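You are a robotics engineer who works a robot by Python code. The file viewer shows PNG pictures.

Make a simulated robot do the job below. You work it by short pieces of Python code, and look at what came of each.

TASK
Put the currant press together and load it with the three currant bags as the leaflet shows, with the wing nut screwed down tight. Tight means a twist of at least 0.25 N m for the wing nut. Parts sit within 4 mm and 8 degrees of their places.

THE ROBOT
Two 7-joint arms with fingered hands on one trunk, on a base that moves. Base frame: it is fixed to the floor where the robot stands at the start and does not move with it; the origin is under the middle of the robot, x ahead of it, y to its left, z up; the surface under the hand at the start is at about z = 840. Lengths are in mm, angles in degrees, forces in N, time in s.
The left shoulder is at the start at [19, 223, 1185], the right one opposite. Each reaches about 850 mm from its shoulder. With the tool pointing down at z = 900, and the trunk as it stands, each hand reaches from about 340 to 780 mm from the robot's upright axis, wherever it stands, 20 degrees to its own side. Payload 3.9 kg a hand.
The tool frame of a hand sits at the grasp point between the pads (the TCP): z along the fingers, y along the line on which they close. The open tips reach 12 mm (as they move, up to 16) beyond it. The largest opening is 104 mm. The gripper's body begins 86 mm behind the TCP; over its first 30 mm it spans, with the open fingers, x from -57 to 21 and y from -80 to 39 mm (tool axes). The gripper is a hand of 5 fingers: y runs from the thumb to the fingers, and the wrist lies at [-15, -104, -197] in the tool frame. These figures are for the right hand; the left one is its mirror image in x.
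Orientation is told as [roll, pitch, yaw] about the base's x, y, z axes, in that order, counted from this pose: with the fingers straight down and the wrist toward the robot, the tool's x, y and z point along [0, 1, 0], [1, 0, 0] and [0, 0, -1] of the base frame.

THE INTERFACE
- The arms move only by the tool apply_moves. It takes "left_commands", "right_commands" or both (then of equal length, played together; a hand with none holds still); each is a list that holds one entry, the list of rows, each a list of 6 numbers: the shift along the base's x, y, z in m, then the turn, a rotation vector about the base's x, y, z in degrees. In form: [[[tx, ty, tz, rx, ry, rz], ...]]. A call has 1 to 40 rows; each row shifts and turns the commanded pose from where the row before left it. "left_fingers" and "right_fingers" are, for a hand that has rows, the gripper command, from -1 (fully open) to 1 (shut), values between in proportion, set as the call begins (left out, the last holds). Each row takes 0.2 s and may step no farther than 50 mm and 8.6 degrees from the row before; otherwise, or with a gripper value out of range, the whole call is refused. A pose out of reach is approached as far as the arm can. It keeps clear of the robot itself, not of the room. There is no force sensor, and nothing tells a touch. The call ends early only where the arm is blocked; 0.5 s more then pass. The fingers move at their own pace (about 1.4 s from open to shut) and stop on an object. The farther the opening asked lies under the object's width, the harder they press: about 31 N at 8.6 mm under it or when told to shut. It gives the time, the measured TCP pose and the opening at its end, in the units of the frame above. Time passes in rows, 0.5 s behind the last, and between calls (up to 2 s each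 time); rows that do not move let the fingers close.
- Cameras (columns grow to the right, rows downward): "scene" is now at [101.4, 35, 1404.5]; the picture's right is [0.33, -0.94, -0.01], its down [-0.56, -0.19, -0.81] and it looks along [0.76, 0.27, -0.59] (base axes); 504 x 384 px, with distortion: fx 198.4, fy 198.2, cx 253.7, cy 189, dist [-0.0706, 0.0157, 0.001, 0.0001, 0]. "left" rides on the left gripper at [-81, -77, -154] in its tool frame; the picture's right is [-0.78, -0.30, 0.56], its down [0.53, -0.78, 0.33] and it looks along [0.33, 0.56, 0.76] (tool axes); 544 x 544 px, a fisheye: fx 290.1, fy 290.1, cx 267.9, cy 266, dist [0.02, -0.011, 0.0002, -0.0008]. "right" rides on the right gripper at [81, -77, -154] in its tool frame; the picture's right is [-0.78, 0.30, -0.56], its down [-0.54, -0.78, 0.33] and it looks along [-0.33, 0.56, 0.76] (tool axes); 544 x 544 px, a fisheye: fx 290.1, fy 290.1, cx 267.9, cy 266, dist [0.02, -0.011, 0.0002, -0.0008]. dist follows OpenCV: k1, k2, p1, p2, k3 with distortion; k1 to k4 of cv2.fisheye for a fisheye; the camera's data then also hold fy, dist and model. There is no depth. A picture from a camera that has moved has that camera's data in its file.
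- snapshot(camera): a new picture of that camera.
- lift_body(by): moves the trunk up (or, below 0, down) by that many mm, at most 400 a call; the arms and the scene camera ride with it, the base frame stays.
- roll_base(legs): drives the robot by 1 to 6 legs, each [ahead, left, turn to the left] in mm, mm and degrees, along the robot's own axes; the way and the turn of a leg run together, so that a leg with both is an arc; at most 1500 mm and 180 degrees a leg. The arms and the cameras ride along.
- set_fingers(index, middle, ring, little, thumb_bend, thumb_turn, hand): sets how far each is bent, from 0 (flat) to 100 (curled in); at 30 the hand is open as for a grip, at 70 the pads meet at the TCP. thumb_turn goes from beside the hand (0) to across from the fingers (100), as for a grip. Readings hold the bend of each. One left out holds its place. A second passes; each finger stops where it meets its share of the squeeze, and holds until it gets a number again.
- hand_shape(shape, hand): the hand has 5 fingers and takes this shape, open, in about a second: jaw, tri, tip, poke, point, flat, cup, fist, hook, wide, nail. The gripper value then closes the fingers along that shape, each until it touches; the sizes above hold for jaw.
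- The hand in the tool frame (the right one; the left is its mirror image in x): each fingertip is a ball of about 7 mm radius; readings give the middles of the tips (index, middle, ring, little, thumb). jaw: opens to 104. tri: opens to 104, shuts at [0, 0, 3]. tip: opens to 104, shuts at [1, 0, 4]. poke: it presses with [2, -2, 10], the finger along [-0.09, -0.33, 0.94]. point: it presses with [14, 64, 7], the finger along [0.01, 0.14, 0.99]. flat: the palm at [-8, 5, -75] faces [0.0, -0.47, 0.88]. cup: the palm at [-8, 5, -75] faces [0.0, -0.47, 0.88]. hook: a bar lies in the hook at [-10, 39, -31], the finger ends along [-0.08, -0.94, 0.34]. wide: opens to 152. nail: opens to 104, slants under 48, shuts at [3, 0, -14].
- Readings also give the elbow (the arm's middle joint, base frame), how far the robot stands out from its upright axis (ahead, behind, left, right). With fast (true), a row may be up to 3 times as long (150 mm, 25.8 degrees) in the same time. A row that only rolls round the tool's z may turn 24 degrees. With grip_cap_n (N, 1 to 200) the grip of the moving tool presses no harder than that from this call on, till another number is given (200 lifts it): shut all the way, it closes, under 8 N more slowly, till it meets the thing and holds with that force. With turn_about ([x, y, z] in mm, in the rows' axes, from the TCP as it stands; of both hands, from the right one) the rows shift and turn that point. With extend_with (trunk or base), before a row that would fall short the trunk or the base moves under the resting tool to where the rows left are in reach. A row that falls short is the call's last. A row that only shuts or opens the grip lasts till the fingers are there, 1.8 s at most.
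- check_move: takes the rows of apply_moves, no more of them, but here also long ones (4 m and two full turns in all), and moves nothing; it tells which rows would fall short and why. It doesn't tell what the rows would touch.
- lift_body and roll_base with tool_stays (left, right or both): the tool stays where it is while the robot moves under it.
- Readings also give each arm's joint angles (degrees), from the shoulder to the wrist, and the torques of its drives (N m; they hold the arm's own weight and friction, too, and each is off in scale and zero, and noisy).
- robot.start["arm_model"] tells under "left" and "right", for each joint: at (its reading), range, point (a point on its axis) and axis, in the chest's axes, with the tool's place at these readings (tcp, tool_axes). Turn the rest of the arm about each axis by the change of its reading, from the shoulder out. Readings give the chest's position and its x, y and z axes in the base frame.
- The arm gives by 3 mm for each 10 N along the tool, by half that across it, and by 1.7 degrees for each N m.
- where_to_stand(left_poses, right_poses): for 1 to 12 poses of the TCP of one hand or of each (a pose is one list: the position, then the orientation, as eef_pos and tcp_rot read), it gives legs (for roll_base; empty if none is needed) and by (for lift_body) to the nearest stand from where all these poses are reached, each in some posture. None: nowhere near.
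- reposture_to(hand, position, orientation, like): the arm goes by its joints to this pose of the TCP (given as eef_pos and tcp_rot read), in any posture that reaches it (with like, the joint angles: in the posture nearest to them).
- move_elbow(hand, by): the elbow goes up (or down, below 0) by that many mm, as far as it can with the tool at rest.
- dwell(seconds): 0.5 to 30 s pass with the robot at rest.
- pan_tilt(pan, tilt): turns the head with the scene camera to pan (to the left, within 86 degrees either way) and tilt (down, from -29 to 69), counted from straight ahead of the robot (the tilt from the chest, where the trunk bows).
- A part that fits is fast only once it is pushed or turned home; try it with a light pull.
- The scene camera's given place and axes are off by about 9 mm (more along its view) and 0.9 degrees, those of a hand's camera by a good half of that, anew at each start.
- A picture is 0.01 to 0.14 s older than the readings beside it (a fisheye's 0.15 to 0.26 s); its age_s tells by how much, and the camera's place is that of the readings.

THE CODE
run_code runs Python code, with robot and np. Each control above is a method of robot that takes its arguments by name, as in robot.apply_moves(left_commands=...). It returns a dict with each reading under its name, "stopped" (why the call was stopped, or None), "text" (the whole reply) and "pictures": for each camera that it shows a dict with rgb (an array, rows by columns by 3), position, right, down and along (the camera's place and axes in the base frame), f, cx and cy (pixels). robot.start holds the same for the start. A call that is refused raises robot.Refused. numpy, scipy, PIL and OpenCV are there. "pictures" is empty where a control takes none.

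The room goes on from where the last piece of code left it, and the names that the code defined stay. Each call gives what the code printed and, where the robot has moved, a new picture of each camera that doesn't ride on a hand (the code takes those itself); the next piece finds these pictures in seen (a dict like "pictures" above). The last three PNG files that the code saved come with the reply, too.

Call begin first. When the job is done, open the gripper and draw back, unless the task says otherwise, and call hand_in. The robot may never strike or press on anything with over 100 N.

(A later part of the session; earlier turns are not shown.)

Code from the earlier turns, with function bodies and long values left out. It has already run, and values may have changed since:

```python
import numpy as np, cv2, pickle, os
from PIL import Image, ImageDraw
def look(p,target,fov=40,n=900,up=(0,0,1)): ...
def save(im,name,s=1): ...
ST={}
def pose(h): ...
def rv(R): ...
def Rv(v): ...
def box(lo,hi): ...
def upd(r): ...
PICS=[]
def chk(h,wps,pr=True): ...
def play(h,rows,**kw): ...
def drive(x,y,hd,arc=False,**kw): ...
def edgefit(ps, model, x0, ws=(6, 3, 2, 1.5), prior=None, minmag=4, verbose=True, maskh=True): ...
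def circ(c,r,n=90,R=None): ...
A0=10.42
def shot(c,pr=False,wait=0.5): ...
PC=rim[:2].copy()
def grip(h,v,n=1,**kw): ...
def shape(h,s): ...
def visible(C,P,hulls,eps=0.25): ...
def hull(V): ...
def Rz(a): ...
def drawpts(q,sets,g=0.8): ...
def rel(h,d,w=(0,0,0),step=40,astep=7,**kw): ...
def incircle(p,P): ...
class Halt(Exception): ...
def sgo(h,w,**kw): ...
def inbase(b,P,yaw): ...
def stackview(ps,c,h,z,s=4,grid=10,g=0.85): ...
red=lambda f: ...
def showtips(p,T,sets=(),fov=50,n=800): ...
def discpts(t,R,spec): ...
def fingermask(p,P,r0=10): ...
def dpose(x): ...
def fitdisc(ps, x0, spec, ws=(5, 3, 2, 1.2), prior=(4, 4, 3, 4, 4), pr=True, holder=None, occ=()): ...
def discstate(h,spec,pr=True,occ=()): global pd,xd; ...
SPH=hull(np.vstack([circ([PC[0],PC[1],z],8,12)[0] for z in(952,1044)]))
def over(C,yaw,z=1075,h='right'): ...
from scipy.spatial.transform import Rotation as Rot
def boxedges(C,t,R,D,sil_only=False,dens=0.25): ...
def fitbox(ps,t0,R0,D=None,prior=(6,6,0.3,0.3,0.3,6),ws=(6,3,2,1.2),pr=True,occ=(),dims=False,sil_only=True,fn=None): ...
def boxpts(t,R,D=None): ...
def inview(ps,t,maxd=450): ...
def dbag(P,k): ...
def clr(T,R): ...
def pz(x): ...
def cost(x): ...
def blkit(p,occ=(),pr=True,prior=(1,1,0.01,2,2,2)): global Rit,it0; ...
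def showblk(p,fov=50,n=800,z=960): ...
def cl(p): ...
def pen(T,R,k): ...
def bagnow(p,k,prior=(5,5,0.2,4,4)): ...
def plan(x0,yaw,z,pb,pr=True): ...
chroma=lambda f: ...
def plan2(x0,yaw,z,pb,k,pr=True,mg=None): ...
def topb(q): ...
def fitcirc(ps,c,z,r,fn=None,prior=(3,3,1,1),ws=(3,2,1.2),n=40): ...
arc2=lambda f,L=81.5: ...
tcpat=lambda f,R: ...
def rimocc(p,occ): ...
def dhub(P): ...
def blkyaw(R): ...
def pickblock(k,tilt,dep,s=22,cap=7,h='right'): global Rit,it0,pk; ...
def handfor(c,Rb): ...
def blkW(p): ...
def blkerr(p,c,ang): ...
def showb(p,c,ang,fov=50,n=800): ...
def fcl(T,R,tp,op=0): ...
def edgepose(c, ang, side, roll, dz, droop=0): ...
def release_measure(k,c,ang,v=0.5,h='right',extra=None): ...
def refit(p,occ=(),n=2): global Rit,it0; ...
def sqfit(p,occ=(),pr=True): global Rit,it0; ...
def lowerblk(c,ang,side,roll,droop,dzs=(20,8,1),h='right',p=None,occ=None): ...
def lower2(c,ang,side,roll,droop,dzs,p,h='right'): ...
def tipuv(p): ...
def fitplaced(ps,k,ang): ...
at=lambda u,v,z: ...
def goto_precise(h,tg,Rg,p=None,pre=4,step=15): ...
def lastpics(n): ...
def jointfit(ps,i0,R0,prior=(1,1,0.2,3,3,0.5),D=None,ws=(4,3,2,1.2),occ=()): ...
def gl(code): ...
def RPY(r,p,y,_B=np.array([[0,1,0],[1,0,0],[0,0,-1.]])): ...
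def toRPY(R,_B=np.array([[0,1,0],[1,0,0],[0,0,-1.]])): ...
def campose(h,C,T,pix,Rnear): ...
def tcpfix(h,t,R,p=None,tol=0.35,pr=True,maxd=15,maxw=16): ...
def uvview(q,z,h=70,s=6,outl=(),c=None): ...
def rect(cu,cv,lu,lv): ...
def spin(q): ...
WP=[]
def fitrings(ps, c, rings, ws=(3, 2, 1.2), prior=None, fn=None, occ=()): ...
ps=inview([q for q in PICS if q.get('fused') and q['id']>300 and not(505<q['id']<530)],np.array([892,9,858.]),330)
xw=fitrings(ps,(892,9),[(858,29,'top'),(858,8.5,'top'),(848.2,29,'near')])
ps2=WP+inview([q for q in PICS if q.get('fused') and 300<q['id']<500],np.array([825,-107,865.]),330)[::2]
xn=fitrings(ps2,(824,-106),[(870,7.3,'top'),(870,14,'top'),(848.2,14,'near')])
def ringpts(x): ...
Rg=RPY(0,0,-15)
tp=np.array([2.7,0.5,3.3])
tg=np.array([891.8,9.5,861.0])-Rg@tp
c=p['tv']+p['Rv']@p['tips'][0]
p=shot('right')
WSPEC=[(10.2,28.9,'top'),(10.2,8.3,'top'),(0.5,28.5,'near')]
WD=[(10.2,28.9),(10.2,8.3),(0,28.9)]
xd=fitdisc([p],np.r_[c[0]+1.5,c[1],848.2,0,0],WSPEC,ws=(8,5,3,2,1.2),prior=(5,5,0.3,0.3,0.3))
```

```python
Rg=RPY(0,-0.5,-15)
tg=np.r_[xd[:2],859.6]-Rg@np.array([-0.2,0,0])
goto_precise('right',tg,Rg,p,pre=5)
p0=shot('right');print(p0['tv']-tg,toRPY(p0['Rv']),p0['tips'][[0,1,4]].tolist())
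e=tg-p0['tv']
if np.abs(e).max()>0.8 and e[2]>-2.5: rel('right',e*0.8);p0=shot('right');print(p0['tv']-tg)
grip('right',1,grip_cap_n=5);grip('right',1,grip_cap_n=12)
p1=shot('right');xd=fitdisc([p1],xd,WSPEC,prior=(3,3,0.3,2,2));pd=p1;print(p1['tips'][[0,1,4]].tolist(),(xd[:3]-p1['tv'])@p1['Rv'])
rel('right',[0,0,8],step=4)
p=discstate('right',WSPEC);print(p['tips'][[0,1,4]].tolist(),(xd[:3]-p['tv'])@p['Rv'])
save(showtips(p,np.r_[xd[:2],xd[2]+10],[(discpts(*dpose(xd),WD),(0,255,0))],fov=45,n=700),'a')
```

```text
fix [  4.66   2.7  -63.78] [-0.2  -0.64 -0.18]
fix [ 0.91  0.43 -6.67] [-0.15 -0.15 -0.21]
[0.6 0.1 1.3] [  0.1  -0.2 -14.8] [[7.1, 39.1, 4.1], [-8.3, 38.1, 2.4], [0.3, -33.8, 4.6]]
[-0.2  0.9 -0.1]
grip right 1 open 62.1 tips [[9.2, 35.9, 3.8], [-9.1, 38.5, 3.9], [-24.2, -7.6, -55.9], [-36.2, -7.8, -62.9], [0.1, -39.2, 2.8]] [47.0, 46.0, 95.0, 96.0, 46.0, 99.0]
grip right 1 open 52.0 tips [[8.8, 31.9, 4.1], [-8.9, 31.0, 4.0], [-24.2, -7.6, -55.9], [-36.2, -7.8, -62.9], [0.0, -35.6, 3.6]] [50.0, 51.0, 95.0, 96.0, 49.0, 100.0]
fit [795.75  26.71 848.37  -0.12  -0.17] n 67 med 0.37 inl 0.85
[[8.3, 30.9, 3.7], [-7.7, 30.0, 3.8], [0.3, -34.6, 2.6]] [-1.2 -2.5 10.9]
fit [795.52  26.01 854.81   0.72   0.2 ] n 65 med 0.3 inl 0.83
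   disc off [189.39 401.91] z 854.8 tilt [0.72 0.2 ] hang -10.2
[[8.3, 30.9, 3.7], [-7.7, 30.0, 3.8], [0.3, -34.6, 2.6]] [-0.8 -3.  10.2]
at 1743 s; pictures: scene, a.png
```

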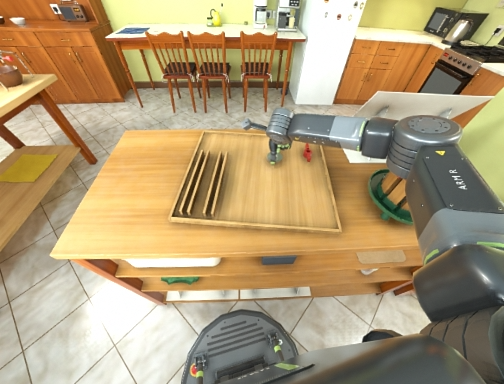

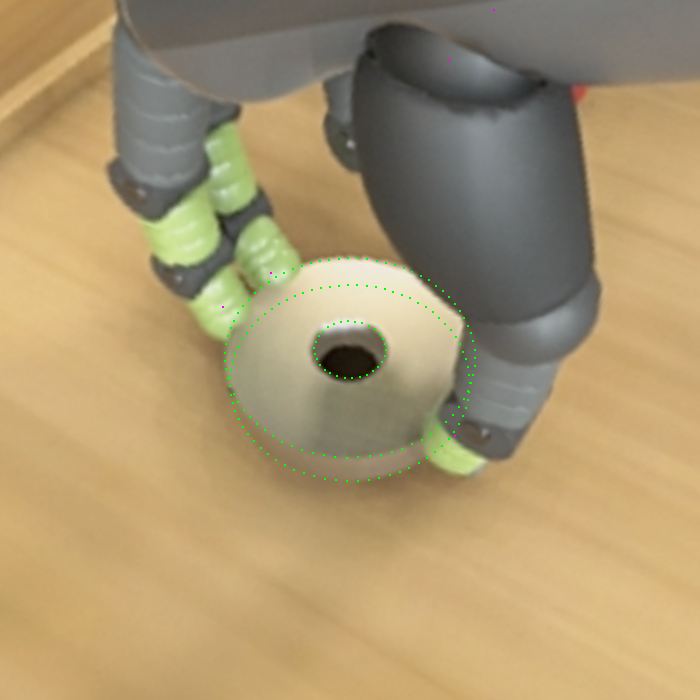

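```python
pa=p;xa=xd.copy()
upd(robot.dwell(seconds=4))
play('right',[[0,0,0.012,0,0,0],[0,0,-0.010,0,0,0],[0.015,0,0,0,0,0],[-0.015,0,0,0,0,0]])
p=discstate('right',WSPEC);print(p['tips'][[0,1,4]].tolist(),(xd[:3]-p['tv'])@p['Rv'])
save(Image.fromarray(np.hstack([np.array(look(q,q['tv']+q['Rv']@[0,0,5],28,600)['rgb']) for q in(pa,p)])),'a')
```

```text
fit [796.12  26.76 857.53   1.08   0.28] n 63 med 0.21 inl 0.9
   disc off [190.   402.66] z 857.5 tilt [1.08 0.28] hang -9.8
[[8.3, 30.9, 3.7], [-7.7, 30.0, 3.8], [0.3, -34.6, 2.6]] [-0.5 -3.3  9.7]
at 1749 s; pictures: scene, a.png
```

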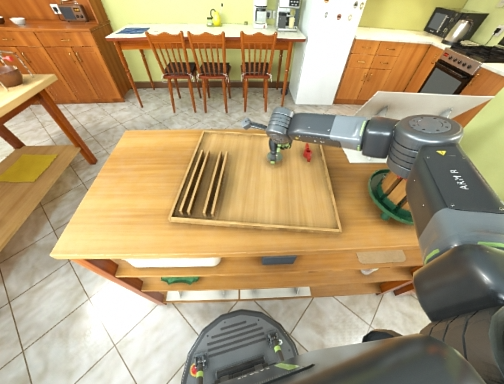

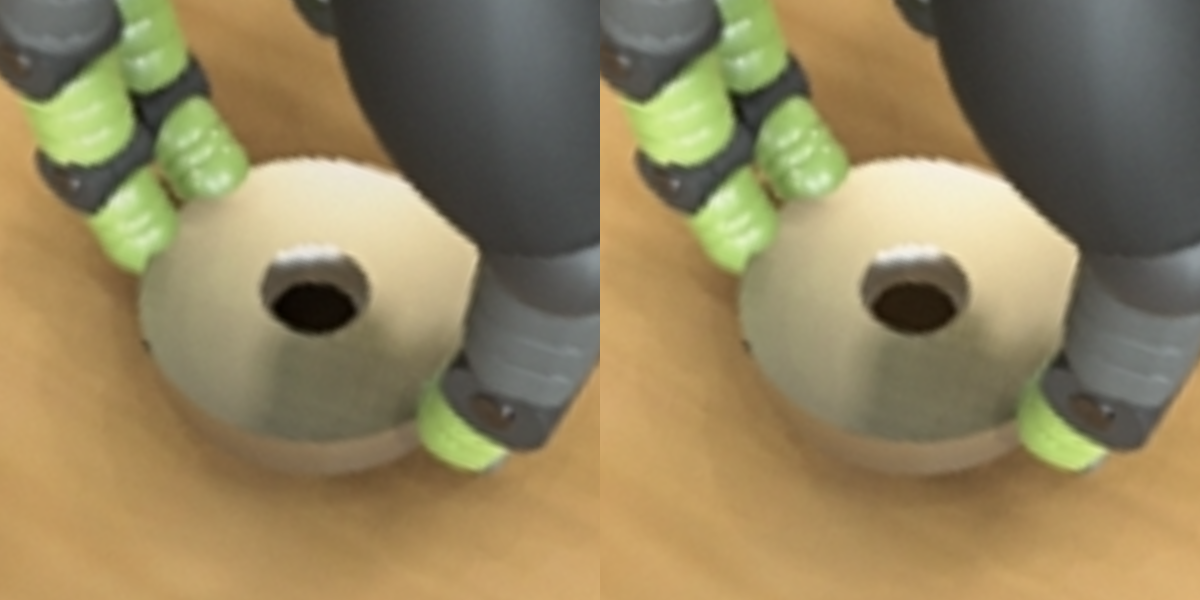

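```python
rel('right',[0,0,50],step=15)
b=ST['robot x, y, heading']
sgo('right',[(np.array([720,30,980.]),RPY(0,0,-5)),inbase(b,(450,-110,1010),5)],step=20,astep=4)
r=upd(robot.lift_body(by=90));print(r['stopped'],ST['chest position'],pose('right')[0])
drive(120,-250,0)
Rg=RPY(0,0,A0)
p=discstate('right',WSPEC);print((xd[:3]-p['tv'])@p['Rv'])
sgo('right',[(np.r_[PC,1085]+[2,0,0],Rg)],step=20,astep=4)
p=discstate('right',WSPEC);print((xd[:3]-p['tv'])@p['Rv'])
c=spin(p) ;print('spindle',c-PC)
save(showtips(p,np.r_[PC,1055],[(discpts(*dpose(xd),WD),(0,255,0)),(circ([c[0],c[1],1043],4.75,20)[0],(255,0,0))],fov=45,n=700),'a')
```

```text
None [  95.8  131.4 1255.1] [ 588.5  143.9 1099. ]
base [ 113.6 -244.8   -0.3] stop None
fit [ 563.47 -355.78 1090.43    1.45    1.07] n 60 med 0.29 inl 0.92
   disc off [-42.65  20.12] z 1090.4 tilt [1.45 1.07] hang -9.2
[-0.2 -3.6  9.2]
fit [ 606.51 -377.98 1076.57    0.36    2.09] n 67 med 0.22 inl 0.87
   disc off [ 0.39 -2.07] z 1076.6 tilt [0.36 2.09] hang -8.9
[-0.5 -3.7  8.9]
spindle [ 0.7 -0.6]
at 1761 s; pictures: scene, a.png
```

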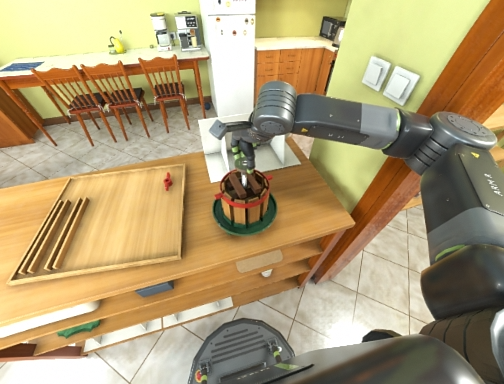

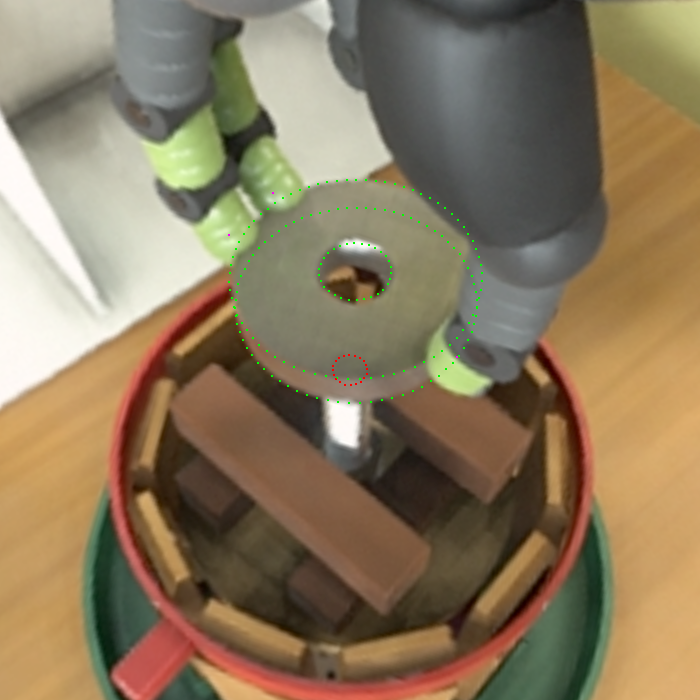

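```python
iw=np.array([-1.1,-2.7,10.7])
def wstate(p):
    t=p['tv']+p['Rv']@iw
    x=fitdisc([p],np.r_[t,0,0],WSPEC,ws=(4,2,1.2),prior=(2,2,0.3,2,2),pr=False)
    print('washer',(t-np.r_[PC,0]).round(1),'fit',(x-np.r_[PC,0,0,0]).round(1),p['tips'][[0,1,4]].round(0).tolist());return t,x
t,x=wstate(p)
for z in(1052,1045,1037,1026,1016):
    d=np.r_[(PC+[-0.2,0.2]-(t[:2]+x[:2])/2)*0.7,z-t[2]];rel('right',d,rv(Rg@p['Rv'].T)*0.7,step=5)
    p=shot('right');t,x=wstate(p)
    if t[2]-z>3 or abs(x[3:]).max()>4:print('check');break
save(showtips(p,np.r_[PC,1025],[(discpts(*dpose(x),WD),(0,255,0))],fov=45,n=700),'a')
```

```text
washer [   1.5   -2.5 1074.8] fit [   1.6   -2.6 1074.8    0.6    0.9] [[9.0, 30.0, 4.0], [-8.0, 31.0, 4.0], [-0.0, -34.0, 3.0]]
washer [  -0.8    0.6 1051.2] fit [  -0.8    0.7 1051.2    0.7    0.7] [[9.0, 30.0, 4.0], [-8.0, 31.0, 4.0], [-0.0, -34.0, 4.0]]
washer [  -1.6    0.6 1045.5] fit [  -1.6    0.7 1045.5    0.1    0.5] [[9.0, 30.0, 4.0], [-8.0, 31.0, 4.0], [-0.0, -34.0, 4.0]]
washer [  -0.3   -0.4 1036.9] fit [  -0.4    0.3 1037.     0.8    0.2] [[9.0, 30.0, 4.0], [-10.0, 30.0, 4.0], [1.0, -34.0, 2.0]]
washer [  -0.4    0.4 1027.2] fit [  -0.6    0.3 1027.3    1.     1.1] [[9.0, 29.0, 4.0], [-8.0, 30.0, 4.0], [-0.0, -34.0, 3.0]]
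washer [  -0.5    0.2 1015.8] fit [  -0.8   -0.  1015.9    0.6    0.8] [[9.0, 29.0, 4.0], [-8.0, 30.0, 4.0], [-0.0, -34.0, 3.0]]
at 1768 s; pictures: scene, a.png
```

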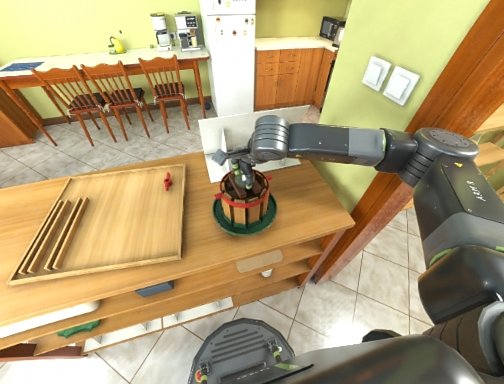

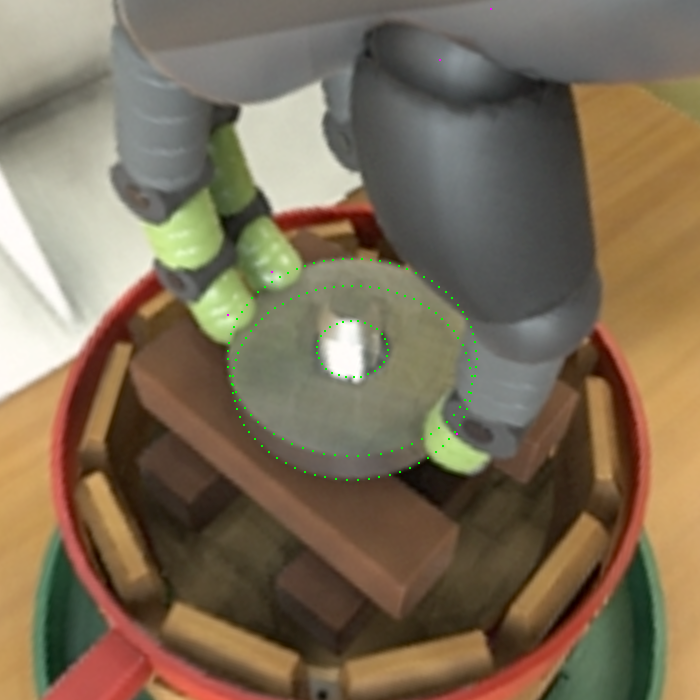

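```python
rel('right',[0.3,0,-3.0],step=2)
p=shot('right');t,x=wstate(p)
grip('right',-0.35)
rel('right',[0,0,60],step=12)
p1=shot('right')
sgo('right',[over(PC,0,1090)],step=25);p2=shot('right')
x=fitdisc([p1,p2],np.r_[PC,1012.3,0,0],WSPEC,prior=(2,2,3,1,1),occ=[SPH]);c=spin(p2);print(x[:2]-c)
XW=x
save(Image.fromarray(np.hstack([uvview(p2,1012.3,outl=[rect(0,24,90,20),rect(0,-24,90,20)],c=c),np.array(showtips(p1,np.r_[PC,1020],[(discpts(*dpose(x),WD),(0,255,0))],fov=45,n=840))])),'a')
```

```text
washer [  -1.     0.6 1013.7] fit [  -1.3    0.4 1013.8    0.3    0.6] [[9.0, 29.0, 4.0], [-8.0, 30.0, 4.0], [-0.0, -34.0, 3.0]]
grip right -0.35 open 71.2 tips [[9.6, 43.3, 3.7], [-8.3, 42.3, 3.7], [-24.4, -6.7, -58.0], [-36.1, -8.3, -63.0], [-0.2, -43.2, 3.1]] [42.0, 43.0, 97.0, 97.0, 43.0, 99.0]
fit [ 606.62 -377.07 1012.74   -0.4    -0.26] n 154 med 0.21 inl 0.94
[ 0.8 -0.5]
at 1775 s; pictures: scene, a.png
```

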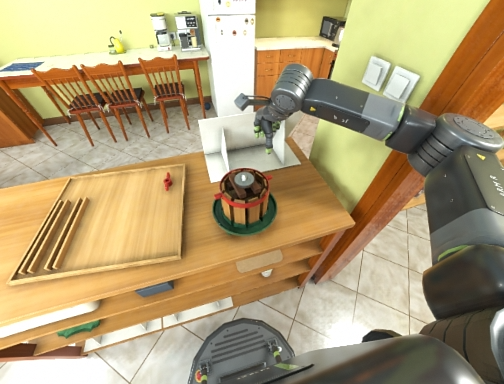

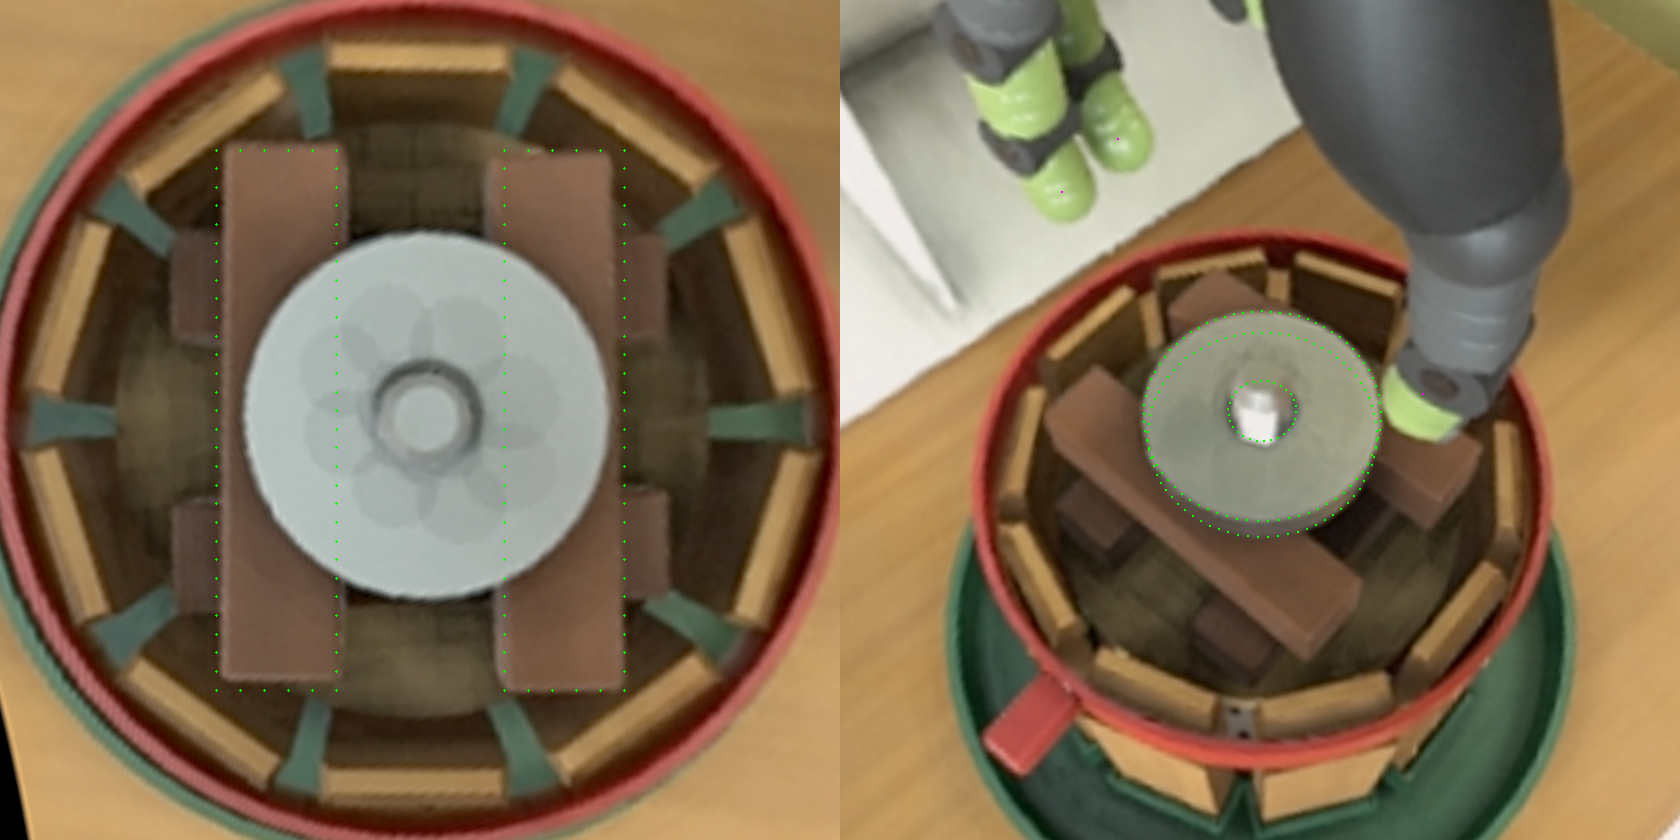

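```python
grip('right',0.1)
b=ST['robot x, y, heading']
sgo('right',[inbase(b,(460,-150,1110),-30)],step=30)
drive(126,150,14)
r=upd(robot.lift_body(by=-90));print(r['stopped'],ST['chest position'])
NC=np.array([822.3,-104.9])
hubh=hull(np.vstack([circ([NC[0],NC[1],z],15.5,24)[0] for z in(848,871.5)]))
t,R,D=fitbox(WP,np.r_[NC,863.5],Rz(-4),D=(88,8,15),prior=(1,1,3,0.3,0.3,4),ws=(5,3,2,1.2),dims=True,occ=[hubh],fn=red);print(t,Rot.from_matrix(R).as_euler('xyz',degrees=True),D)
WING=(t,R,D)
save(Image.fromarray(np.hstack([np.array(drawpts(look(q,np.r_[NC,860.],30,450),[(boxpts(t,R,D),(0,255,0))])) for q in WP[:4]])),'a')
for yaw in(-95,-85,-75,-60):
    Rg=RPY(0,0,yaw);print(yaw,chk('right',[(np.r_[NC,930.],Rg),(np.r_[NC,862.],Rg)]))
```

```text
grip right 0.1 open 47.6 tips [[9.3, 30.1, 4.1], [-7.5, 31.2, 4.9], [-25.6, -7.3, -56.1], [-35.8, -8.7, -61.3], [0.0, -32.0, 3.2]] [52.0, 52.0, 95.0, 96.0, 52.0, 100.0]
base [131.4 155.6  13.2] stop None
None [ 113.6  153.1 1164.8]
fit [ 822.35 -104.38  866.78    0.07    0.11   -0.94   87.77    9.03   18.05] n 163 med 0.21 inl 0.87
[ 822.3 -104.4  866.8] [ 0.1  0.1 -4.9] [87.8  9.  18.1]
-95 True
-85 True
-75 True
-60 True
at 1783 s; pictures: scene, a.png
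```

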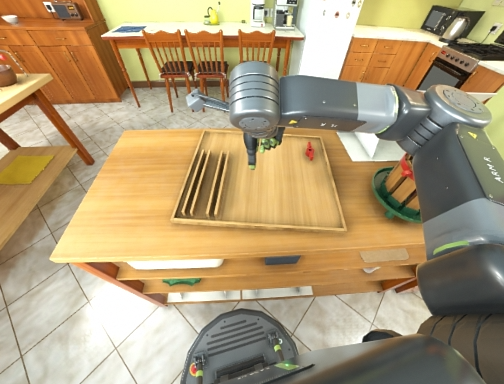

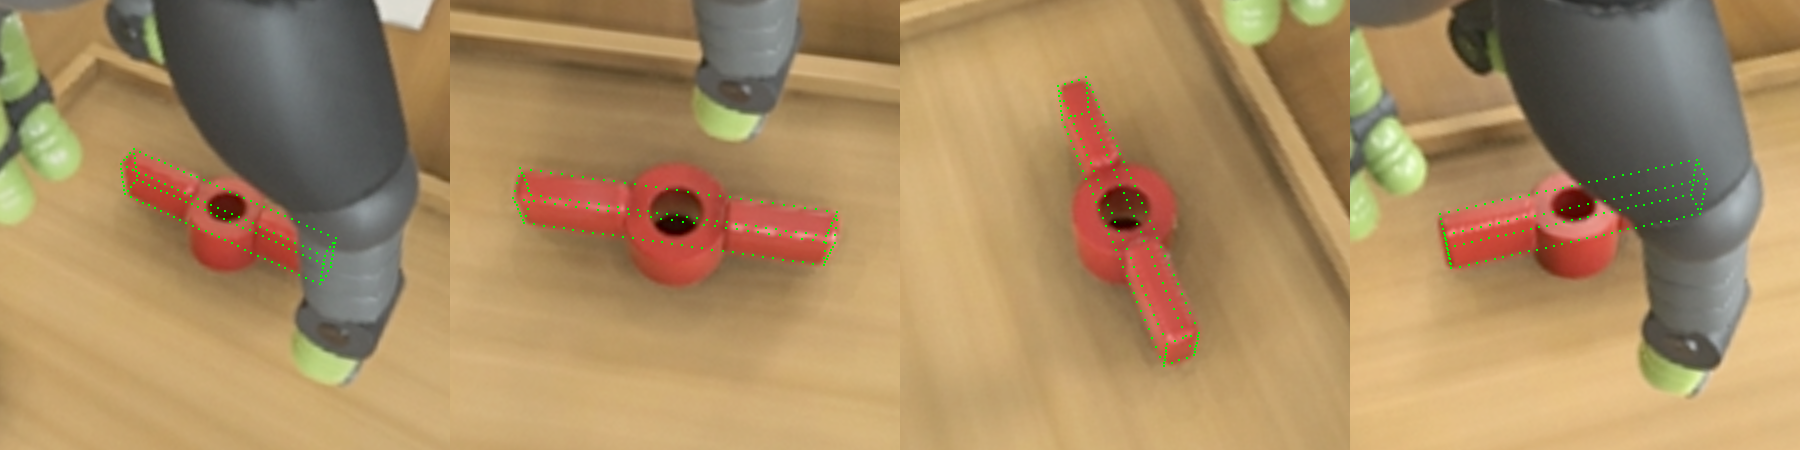

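```python
grip('right',0.22,grip_cap_n=7)
Rg=RPY(0,0,-94.9)
sgo('right',[(np.array([720,-20,1000.]),RPY(0,0,-60)),(np.r_[NC,925],Rg)],step=30)
p=shot('right',pr=True)
save(stackview(WP[:3],np.array([822,-120]),70,866,s=4),'a')
NSPEC=[(22.7,7.3,'top'),(22.7,14.6,'top'),(1,14.7,'near')];ND=[(22.7,7.3),(22.7,14.6),(0,14.6)]
def nutpts(t,R): return np.vstack([discpts(t,R,ND),boxpts(t+R@[0,0,18.6],R,(88,9.2,18))])
save(showtips(p,np.r_[NC,870],[(nutpts(np.r_[NC,848.2],Rz(-4.9)),(0,255,0))],fov=50,n=700),'b')
```

```text
grip right 0.22 open 38.7 tips [[9.4, 25.8, 4.7], [-7.2, 28.0, 3.8], [-25.6, -7.3, -56.1], [-35.8, -8.7, -61.3], [-0.2, -27.5, 3.6]] [55.0, 54.0, 95.0, 96.0, 56.0, 100.0]
loc n 36 near 0 [-0.06  0.05 -0.06  0.07 -0.01 -0.03] tcp [ 821.09 -106.97  923.6 ] [  0.15  -0.14 -94.95]
at 1788 s; pictures: scene, a.png, b.png
```

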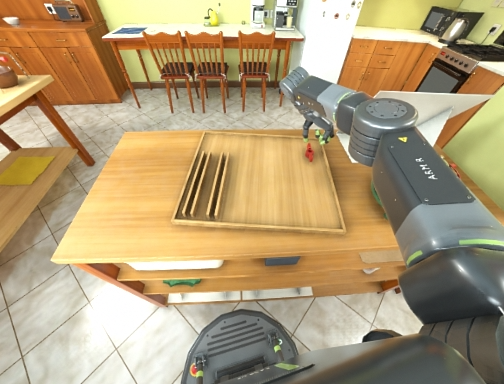

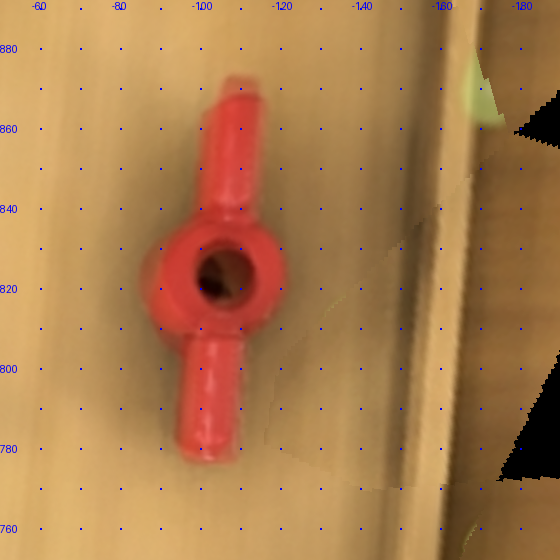

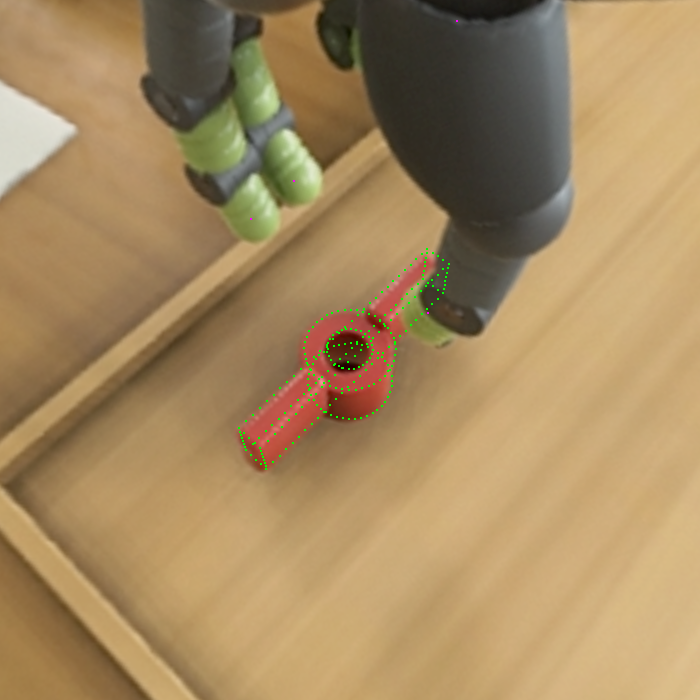

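```python
NH=[hull(np.vstack([circ([0,0,z],14.4,24)[0] for z in(0,22.5)])),hull(box((15,-4.3,9.8),(43.8,4.3,27.3))),hull(box((-43.8,-4.3,9.8),(-15,4.3,27.3)))]
def npose(x): return np.array(x[:3]),Rv([x[3],x[4],0])@Rz(x[5])
def nutmodel(c):
    P=[];T=[]
    for z,r,m in NSPEC:
        p_,t_=circ([0,0,z],r,int(r*2)+14);s=p_[:,:2]@c[:2]/r;v=(s>r+10) if m=='near' else np.ones(len(p_),bool)
        if m=='top' and r>10: v&=(np.abs(p_[:,1])>6)&(s<r)
        P.append(p_[v]);T.append(t_[v])
    for sg in(-1,1):
        L,t_=boxedges(c,np.array([sg*30.,0,18.6]),np.eye(3),(27.6,8.8,17.6),True,dens=0.4);q=np.array([sg*30.,0,18.6])+L*np.array([27.6,8.8,17.6])/2;v=np.abs(q[:,0])>18
        P.append(q[v]);T.append(t_[v])
    a0=np.arctan2(c[1],c[0])
    for sg in(-1,1):
        for z in(3,5,7):P.append([[14.6*np.cos(a0+sg*1.45),14.6*np.sin(a0+sg*1.45),z]]);T.append([[0,0,1.]])
    P=np.vstack(P);T=np.vstack(T);v=visible(c,P+(c-P)/np.linalg.norm(c-P,axis=1)[:,None]*1.5,NH,0)
    return P[v],T[v]
def fitnut(ps,x0,prior=(2,2,1,2,2,4),ws=(5,3,2,1.2),pr=True,occ=(),mask=True):
    t,R=npose(x0);E={}
    for q in ps:
        P,T=nutmodel((q['position']-t)@R);W=t+P@R.T;v=incircle(q,W)
        if mask:v&=fingermask(q,W)
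        if occ:v&=visible(q['position'],W,occ,0)
        E[q['id']]=(P[v],T[v])
    def m(x,q):
        t,R=npose(x);P,T=E[q['id']];return t+P@R.T,T@R.T
    return edgefit(ps,m,x0,ws=ws,prior=prior,maskh=False,verbose=pr)
xn=fitnut([p],np.r_[NC,848.2,0,0,-4.9],prior=(2,2,0.2,0.3,0.3,4))
Rg=RPY(0,0,xn[5]-90);tg=np.r_[xn[:2],865.7]-Rg@np.array([0.3,0,0])
goto_precise('right',tg,Rg,p)
p0=shot('right');xn=fitnut([p0],xn,prior=(2,2,0.2,0.3,0.3,4));e=np.r_[xn[:2],865.7]-Rg@np.array([0.3,0,0])-p0['tv'];print(e)
if np.abs(e).max()>1.1 and e[2]>-3: rel('right',e*0.8)
grip('right',1,grip_cap_n=3);grip('right',1,grip_cap_n=7)
p1=shot('right');xn=fitnut([p1],xn,prior=(2,2,0.2,2,2,4));t,R=npose(xn);inut=(t-p1['tv'])@p1['Rv'];Rnut=p1['Rv'].T@R;print(inut)
rel('right',[0,0,15],step=7)
def nutpred(p):
    t=p['tv']+p['Rv']@inut;R=p['Rv']@Rnut;n=R[:,2];rx,ry=np.degrees(-n[1]),np.degrees(n[0]);R2=Rv([rx,ry,0]).T@R
    return np.r_[t,rx,ry,np.degrees(np.arctan2(R2[1,0],R2[0,0]))]
p=shot('right');xn=fitnut([p],nutpred(p),prior=(2,2,0.3,2,2,4));t,R=npose(xn);print((t-p['tv'])@p['Rv'],p['tips'][[0,1,4]].tolist())
save(showtips(p,t+[0,0,15],[(nutpts(t,R),(0,255,0))],fov=45,n=700),'a')
```

```text
fit [ 823.78 -105.14  848.26    0.08    0.03   -4.33] n 98 med 0.16 inl 0.94
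fix [  2.39   1.86 -57.9 ] [0.15 0.13 0.62]
fix [-1.04 -0.59 -4.38] [-0.34  0.06  0.1 ]
fit [ 823.38 -104.47  848.39    0.27    0.11   -4.2 ] n 96 med 0.3 inl 0.92
[-0.8 -0.8 -0.9]
grip right 1 open 23.7 tips [[8.5, 17.9, 3.7], [-8.2, 18.1, 3.3], [-25.1, -6.9, -58.7], [-35.9, -8.0, -64.6], [0.6, -20.9, 3.2]] [61.0, 61.0, 98.0, 98.0, 60.0, 100.0]
grip right 1 open 21.8 tips [[9.0, 17.3, 4.5], [-9.0, 17.6, 3.3], [-25.5, -4.5, -64.2], [-36.9, -6.0, -69.6], [0.0, -20.1, 3.5]] [62.0, 62.0, 100.0, 100.0, 61.0, 100.0]
fit [ 823.39 -103.25  848.52    0.74    0.13   -3.  ] n 73 med 0.26 inl 0.92
[-0.6 -0.4 17.9]
fit [ 822.52 -104.53  864.39    0.63    0.13   -3.09] n 78 med 0.2 inl 0.95
[-0.5 -0.8 17.7] [[9.0, 17.3, 4.5], [-9.0, 17.6, 3.3], [0.0, -20.1, 3.5]]
at 1799 s; pictures: scene, a.png
```

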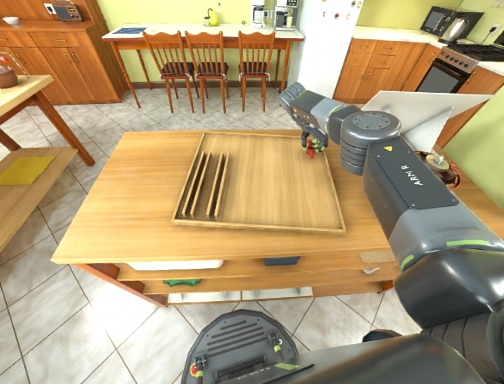

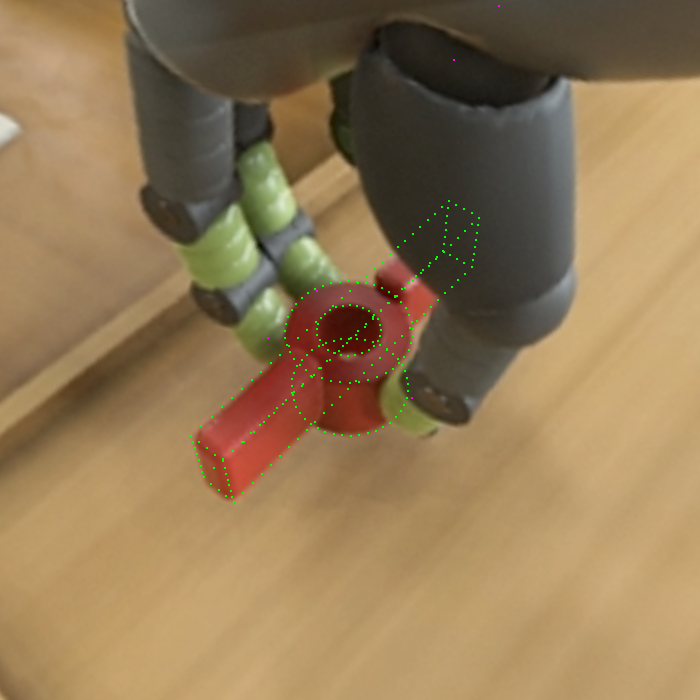

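```python
inut=np.array([-0.55,-0.6,17.8])
rel('right',[0,0,60],step=20)
b=ST['robot x, y, heading']
sgo('right',[(np.array([720,-30,1000.]),RPY(0,0,-60)),inbase(b,(450,-110,1020),-25)],step=25,astep=5)
r=upd(robot.lift_body(by=90));print(r['stopped'],ST['chest position'],pose('right')[0])
drive(133,-200,0)
for y0 in(30,15,0):
    print(y0,chk('right',[(np.r_[PC,1090],RPY(0,0,y0)),(np.r_[PC,1052],RPY(0,0,y0))],pr=False))
w=[(np.r_[PC,1090],RPY(0,0,0)),(np.r_[PC,1052],RPY(0,0,0))]+[(np.r_[PC,1050],RPY(0,0,y)) for y in range(-20,-301,-20)]
chk('right',w)
```

```text
None [ 102.1  149.5 1258.5] [ 594.   152.8 1106.6]
base [ 134.6 -204.6    0.4] stop None
30 True
15 True
0 True
at 1809 s; pictures: scene
```

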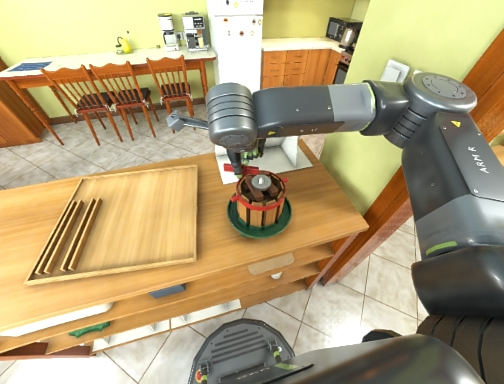

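```python
def nuthand(t,yaw,tilt=(0,0)):
    Rw=Rv([tilt[0],tilt[1],0])@Rz(yaw);R=Rw@Rnut.T;return np.asarray(t)-R@inut,R
def nutstate(p,prior=(1.5,1.5,0.3,1.5,1.5,4),occ=()):
    x0=nutpred(p);x=fitnut([p],x0,prior=prior,pr=False,occ=occ);t,R=npose(x)
    print('nut',(x-np.r_[PC,0,0,0,0]).round(1),'dev',(x-x0).round(1),'yaw',toRPY(p['Rv'])[2].round(1),p['tips'][[0,1,4]].round(0).astype(int).tolist(),'tq',ST['right_joint torques'][3:]);return x
sgo('right',[nuthand(np.r_[PC+[-30,20],1075],110)],step=20,astep=5)
p=shot('right');x=nutstate(p);c=spin(p);print('spindle',c-PC)
t,R=npose(x);inut=(inut+(t-p['tv'])@p['Rv'])/2;Rnut=Rv(rv(p['Rv'].T@R@Rnut.T)*0.5)@Rnut
pa=p
sgo('right',[nuthand(np.r_[PC,1058],110)],step=12)
p=shot('right');x=nutstate(p)
d,w=tcpfix('right',*nuthand(np.r_[PC,1047],110),p);rel('right',d*[0.7,0.7,1],w*0.8,step=5)
p=shot('right');x=nutstate(p)
save(Image.fromarray(np.hstack([np.array(showtips(q,np.r_[PC,1050],[(circ([PC[0],PC[1],1043],4.75,20)[0],(0,255,255)),(circ([XW[0],XW[1],1022.9],28.9,60)[0],(0,255,255))],fov=45,n=700)) for q in(pa,p)])),'a')
```

```text
nut [ -31.5   19.7 1077.2   -0.2    0.4  110.3] dev [-0.7  0.5  0.1  0.   0.2  0.5] yaw 18.4 [[9, 17, 4], [-9, 17, 5], [1, -20, 3]] tq [-1.61, -0.98, -0.56, -0.06]
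spindle [ 1.4 -0.9]
nut [   0.4    1.8 1056.5    0.6    1.1  110.2] dev [-0.5  0.4  0.1  0.8  0.8  0.2] yaw 18.4 [[9, 17, 4], [-9, 17, 5], [0, -20, 3]] tq [-0.62, -0.76, -0.72, -0.1]
fix [-1.02 -1.39 -9.48] [ 0.2  -0.27 -0.05]
nut [  -1.4    1.  1048.     1.3    1.3  110.8] dev [-0.7  0.3  0.1  1.1  1.1  0.8] yaw 18.4 [[9, 17, 4], [-9, 17, 5], [0, -20, 3]] tq [-1.0, -0.86, -0.61, -0.06]
at 1815 s; pictures: scene, a.png
```

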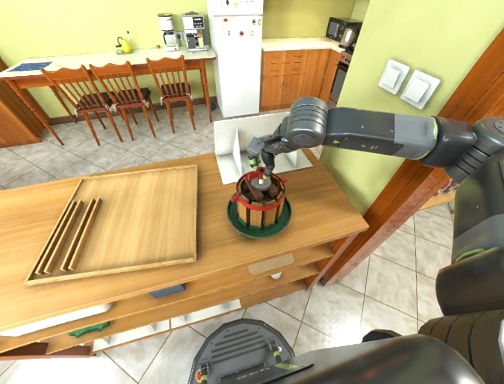

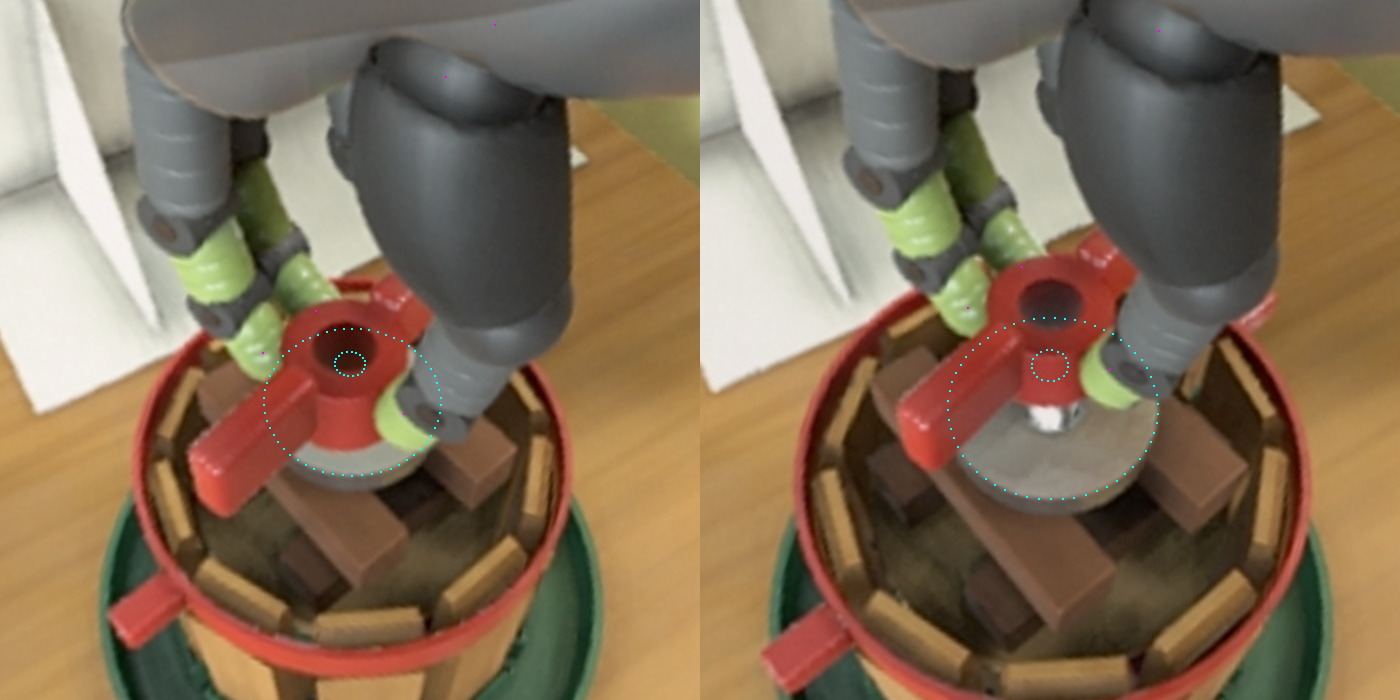

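```python
t,R=npose(x);inut=(inut+(t-p['tv'])@p['Rv'])/2;Rnut=Rv(rv(p['Rv'].T@R@Rnut.T)*0.5)@Rnut
NP=[]
for z in(1044,1040.5,1038,1036,1034,1032):
    d,w=tcpfix('right',*nuthand(np.r_[PC,z],110),p,pr=False);rel('right',d*[0.6,0.6,1],w*0.6,step=2)
    p=shot('right');x0=nutpred(p);x=fitnut([p],x0,prior=(0.5,0.5,2,1.5,1.5,4),pr=False);NP.append(p)
    print(z,'hand',(x0-np.r_[PC,0,0,0,0]).round(1),'dev',(x-x0).round(1),p['tips'][[0,1,4]].round(0).astype(int).tolist(),ST['right_joint torques'])
    if x[2]-z>1.8:break
save(Image.fromarray(np.hstack([np.array(look(q,np.r_[PC,1040],28,600)['rgb']) for q in NP[-3:]])),'a')
```

```text
1044 hand [  -0.3   -0.1 1043.2    0.3    0.   110.4] dev [ 0.   0.  -0.2  0.4 -0.3  0.9] [[9, 17, 4], [-9, 17, 5], [0, -20, 3]] [19.82, -0.44, 8.84, -0.94, -0.86, -0.62, -0.07]
1040.5 hand [  -1.5   -0.9 1040.5    0.2    0.   109.9] dev [-0.   0.1  0.8 -1.  -0.2  0.8] [[9, 17, 4], [-9, 18, 3], [0, -20, 3]] [19.61, -1.43, 8.01, -1.09, -0.86, -0.72, -0.12]
1038 hand [  -0.4   -0.8 1037.7    0.2    0.   109.9] dev [-0.  -0.1  0.7 -0.6  0.2  0.7] [[9, 17, 4], [-9, 18, 3], [0, -20, 3]] [18.96, -1.67, 7.85, -1.0, -1.05, -0.5, -0.09]
1036 hand [  -1.7   -0.1 1035.    -0.3    0.2  110.5] dev [-0.4  0.1  0.4 -0.9 -0.8  1.2] [[9, 17, 4], [-8, 16, 3], [1, -20, 3]] [19.97, -0.58, 8.17, -1.15, -1.41, -0.65, -0.03]
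1034 hand [   0.4    0.3 1035.6   -0.    -0.3  110. ] dev [-0.7 -0.1 -0.2 -0.1 -0.5  2.3] [[10, 17, 4], [-8, 16, 3], [0, -20, 3]] [19.13, -0.67, 7.75, -2.21, -1.66, -0.72, -0.1]
1032 hand [   0.4    0.7 1033.9    0.1    0.   110. ] dev [-0.7  0.   0.6  0.1 -0.4  2.2] [[10, 17, 4], [-8, 16, 3], [0, -20, 3]] [16.34, -0.52, 5.47, -1.29, -1.06, -0.16, -0.17]
at 1823 s; pictures: scene, a.png
```

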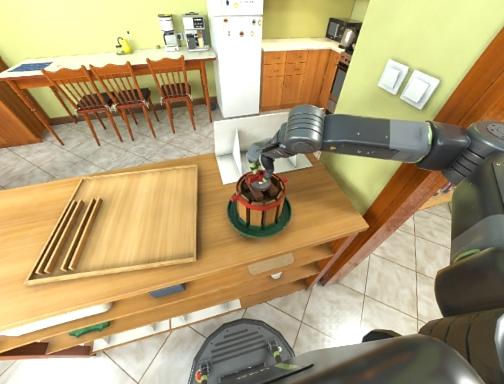

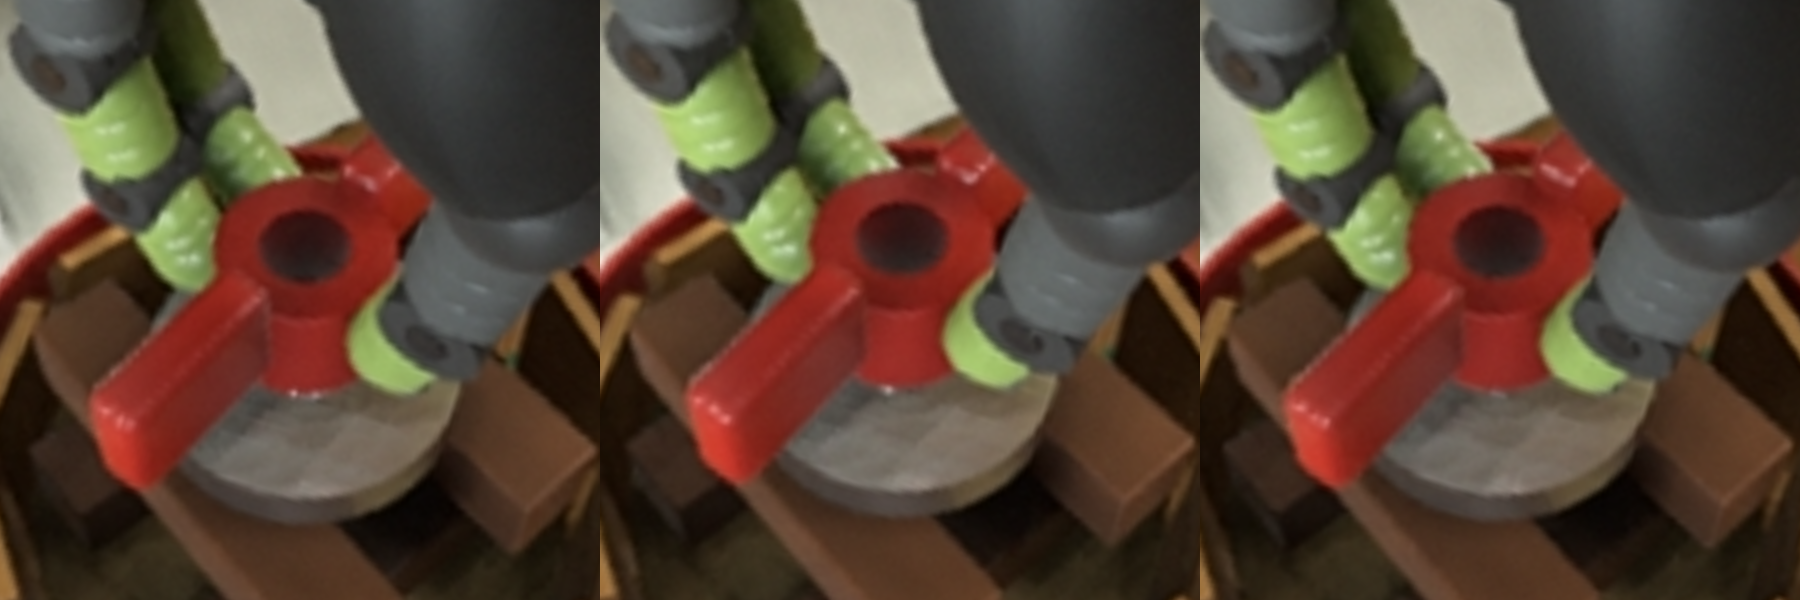

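```python
LOG=[]
def turnstep(p,dyaw,dz,g=0.6):
    x0=nutpred(p);t=x0[:3];D=Rz(dyaw)
    lev=-np.r_[x0[3:5],0]*0.5
    d=t+D@(p['tv']-t)-p['tv']+np.r_[(PC+[-0.2,0]-t[:2])*g,dz]
    r=rel('right',d,rv(Rv(lev)@D),astep=6)
    if r['stopped']:raise Halt(r['stopped'])
    p=shot('right');x0=nutpred(p);x=fitnut([p],x0,prior=(0.5,0.5,2,1.5,1.5,6),ws=(6,4,2,1.2),pr=False)
    print('yaw %.0f'%toRPY(p['Rv'])[2],'hand',(x0-np.r_[PC,0,0,0,0]).round(1),'dev',(x-x0).round(1),p['tips'][[0,1,4]].round(0).astype(int).tolist(),ST['right_joint torques']);LOG.append((p,x))
    return p
for i in range(4):p=turnstep(p,-30,-0.25)
save(Image.fromarray(np.hstack([np.array(look(q,np.r_[PC,1040],32,450)['rgb']) for q,_ in LOG[-4:]])),'a')
```

```text
yaw -12 hand [   0.4    1.1 1033.6    0.1   -0.4   80.2] dev [-1.1  0.1  1.8 -0.6 -0.5  6.6] [[10, 17, 4], [-9, 16, 4], [1, -21, 3]] [18.2, -1.4, 5.4, -1.76, -1.32, 0.17, -0.06]
yaw -42 hand [   0.5   -0.  1033.8    0.1   -0.1   50.4] dev [-0.3  0.1  0.7 -0.5 -0.8 -2.3] [[10, 17, 4], [-9, 16, 4], [0, -20, 3]] [19.34, 0.56, 5.66, -1.74, -1.17, 1.42, -0.17]
yaw -72 hand [   1.1    0.8 1031.9    0.3    0.1   20.2] dev [-0.8  0.5  3.  -1.4 -1.5 -4.5] [[10, 17, 4], [-9, 16, 4], [-1, -20, 3]] [21.12, -0.57, 4.7, -2.09, -1.03, 1.3, -0.04]
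yaw -102 hand [   0.6   -0.4 1030.8   -0.     0.1  -10. ] dev [-0.3  0.6  3.1 -1.5 -0.7 -1.6] [[10, 17, 4], [-9, 16, 4], [-1, -20, 3]] [22.52, -0.11, 4.25, -2.54, -0.57, 1.57, 0.03]
at 1831 s; pictures: scene, a.png
```

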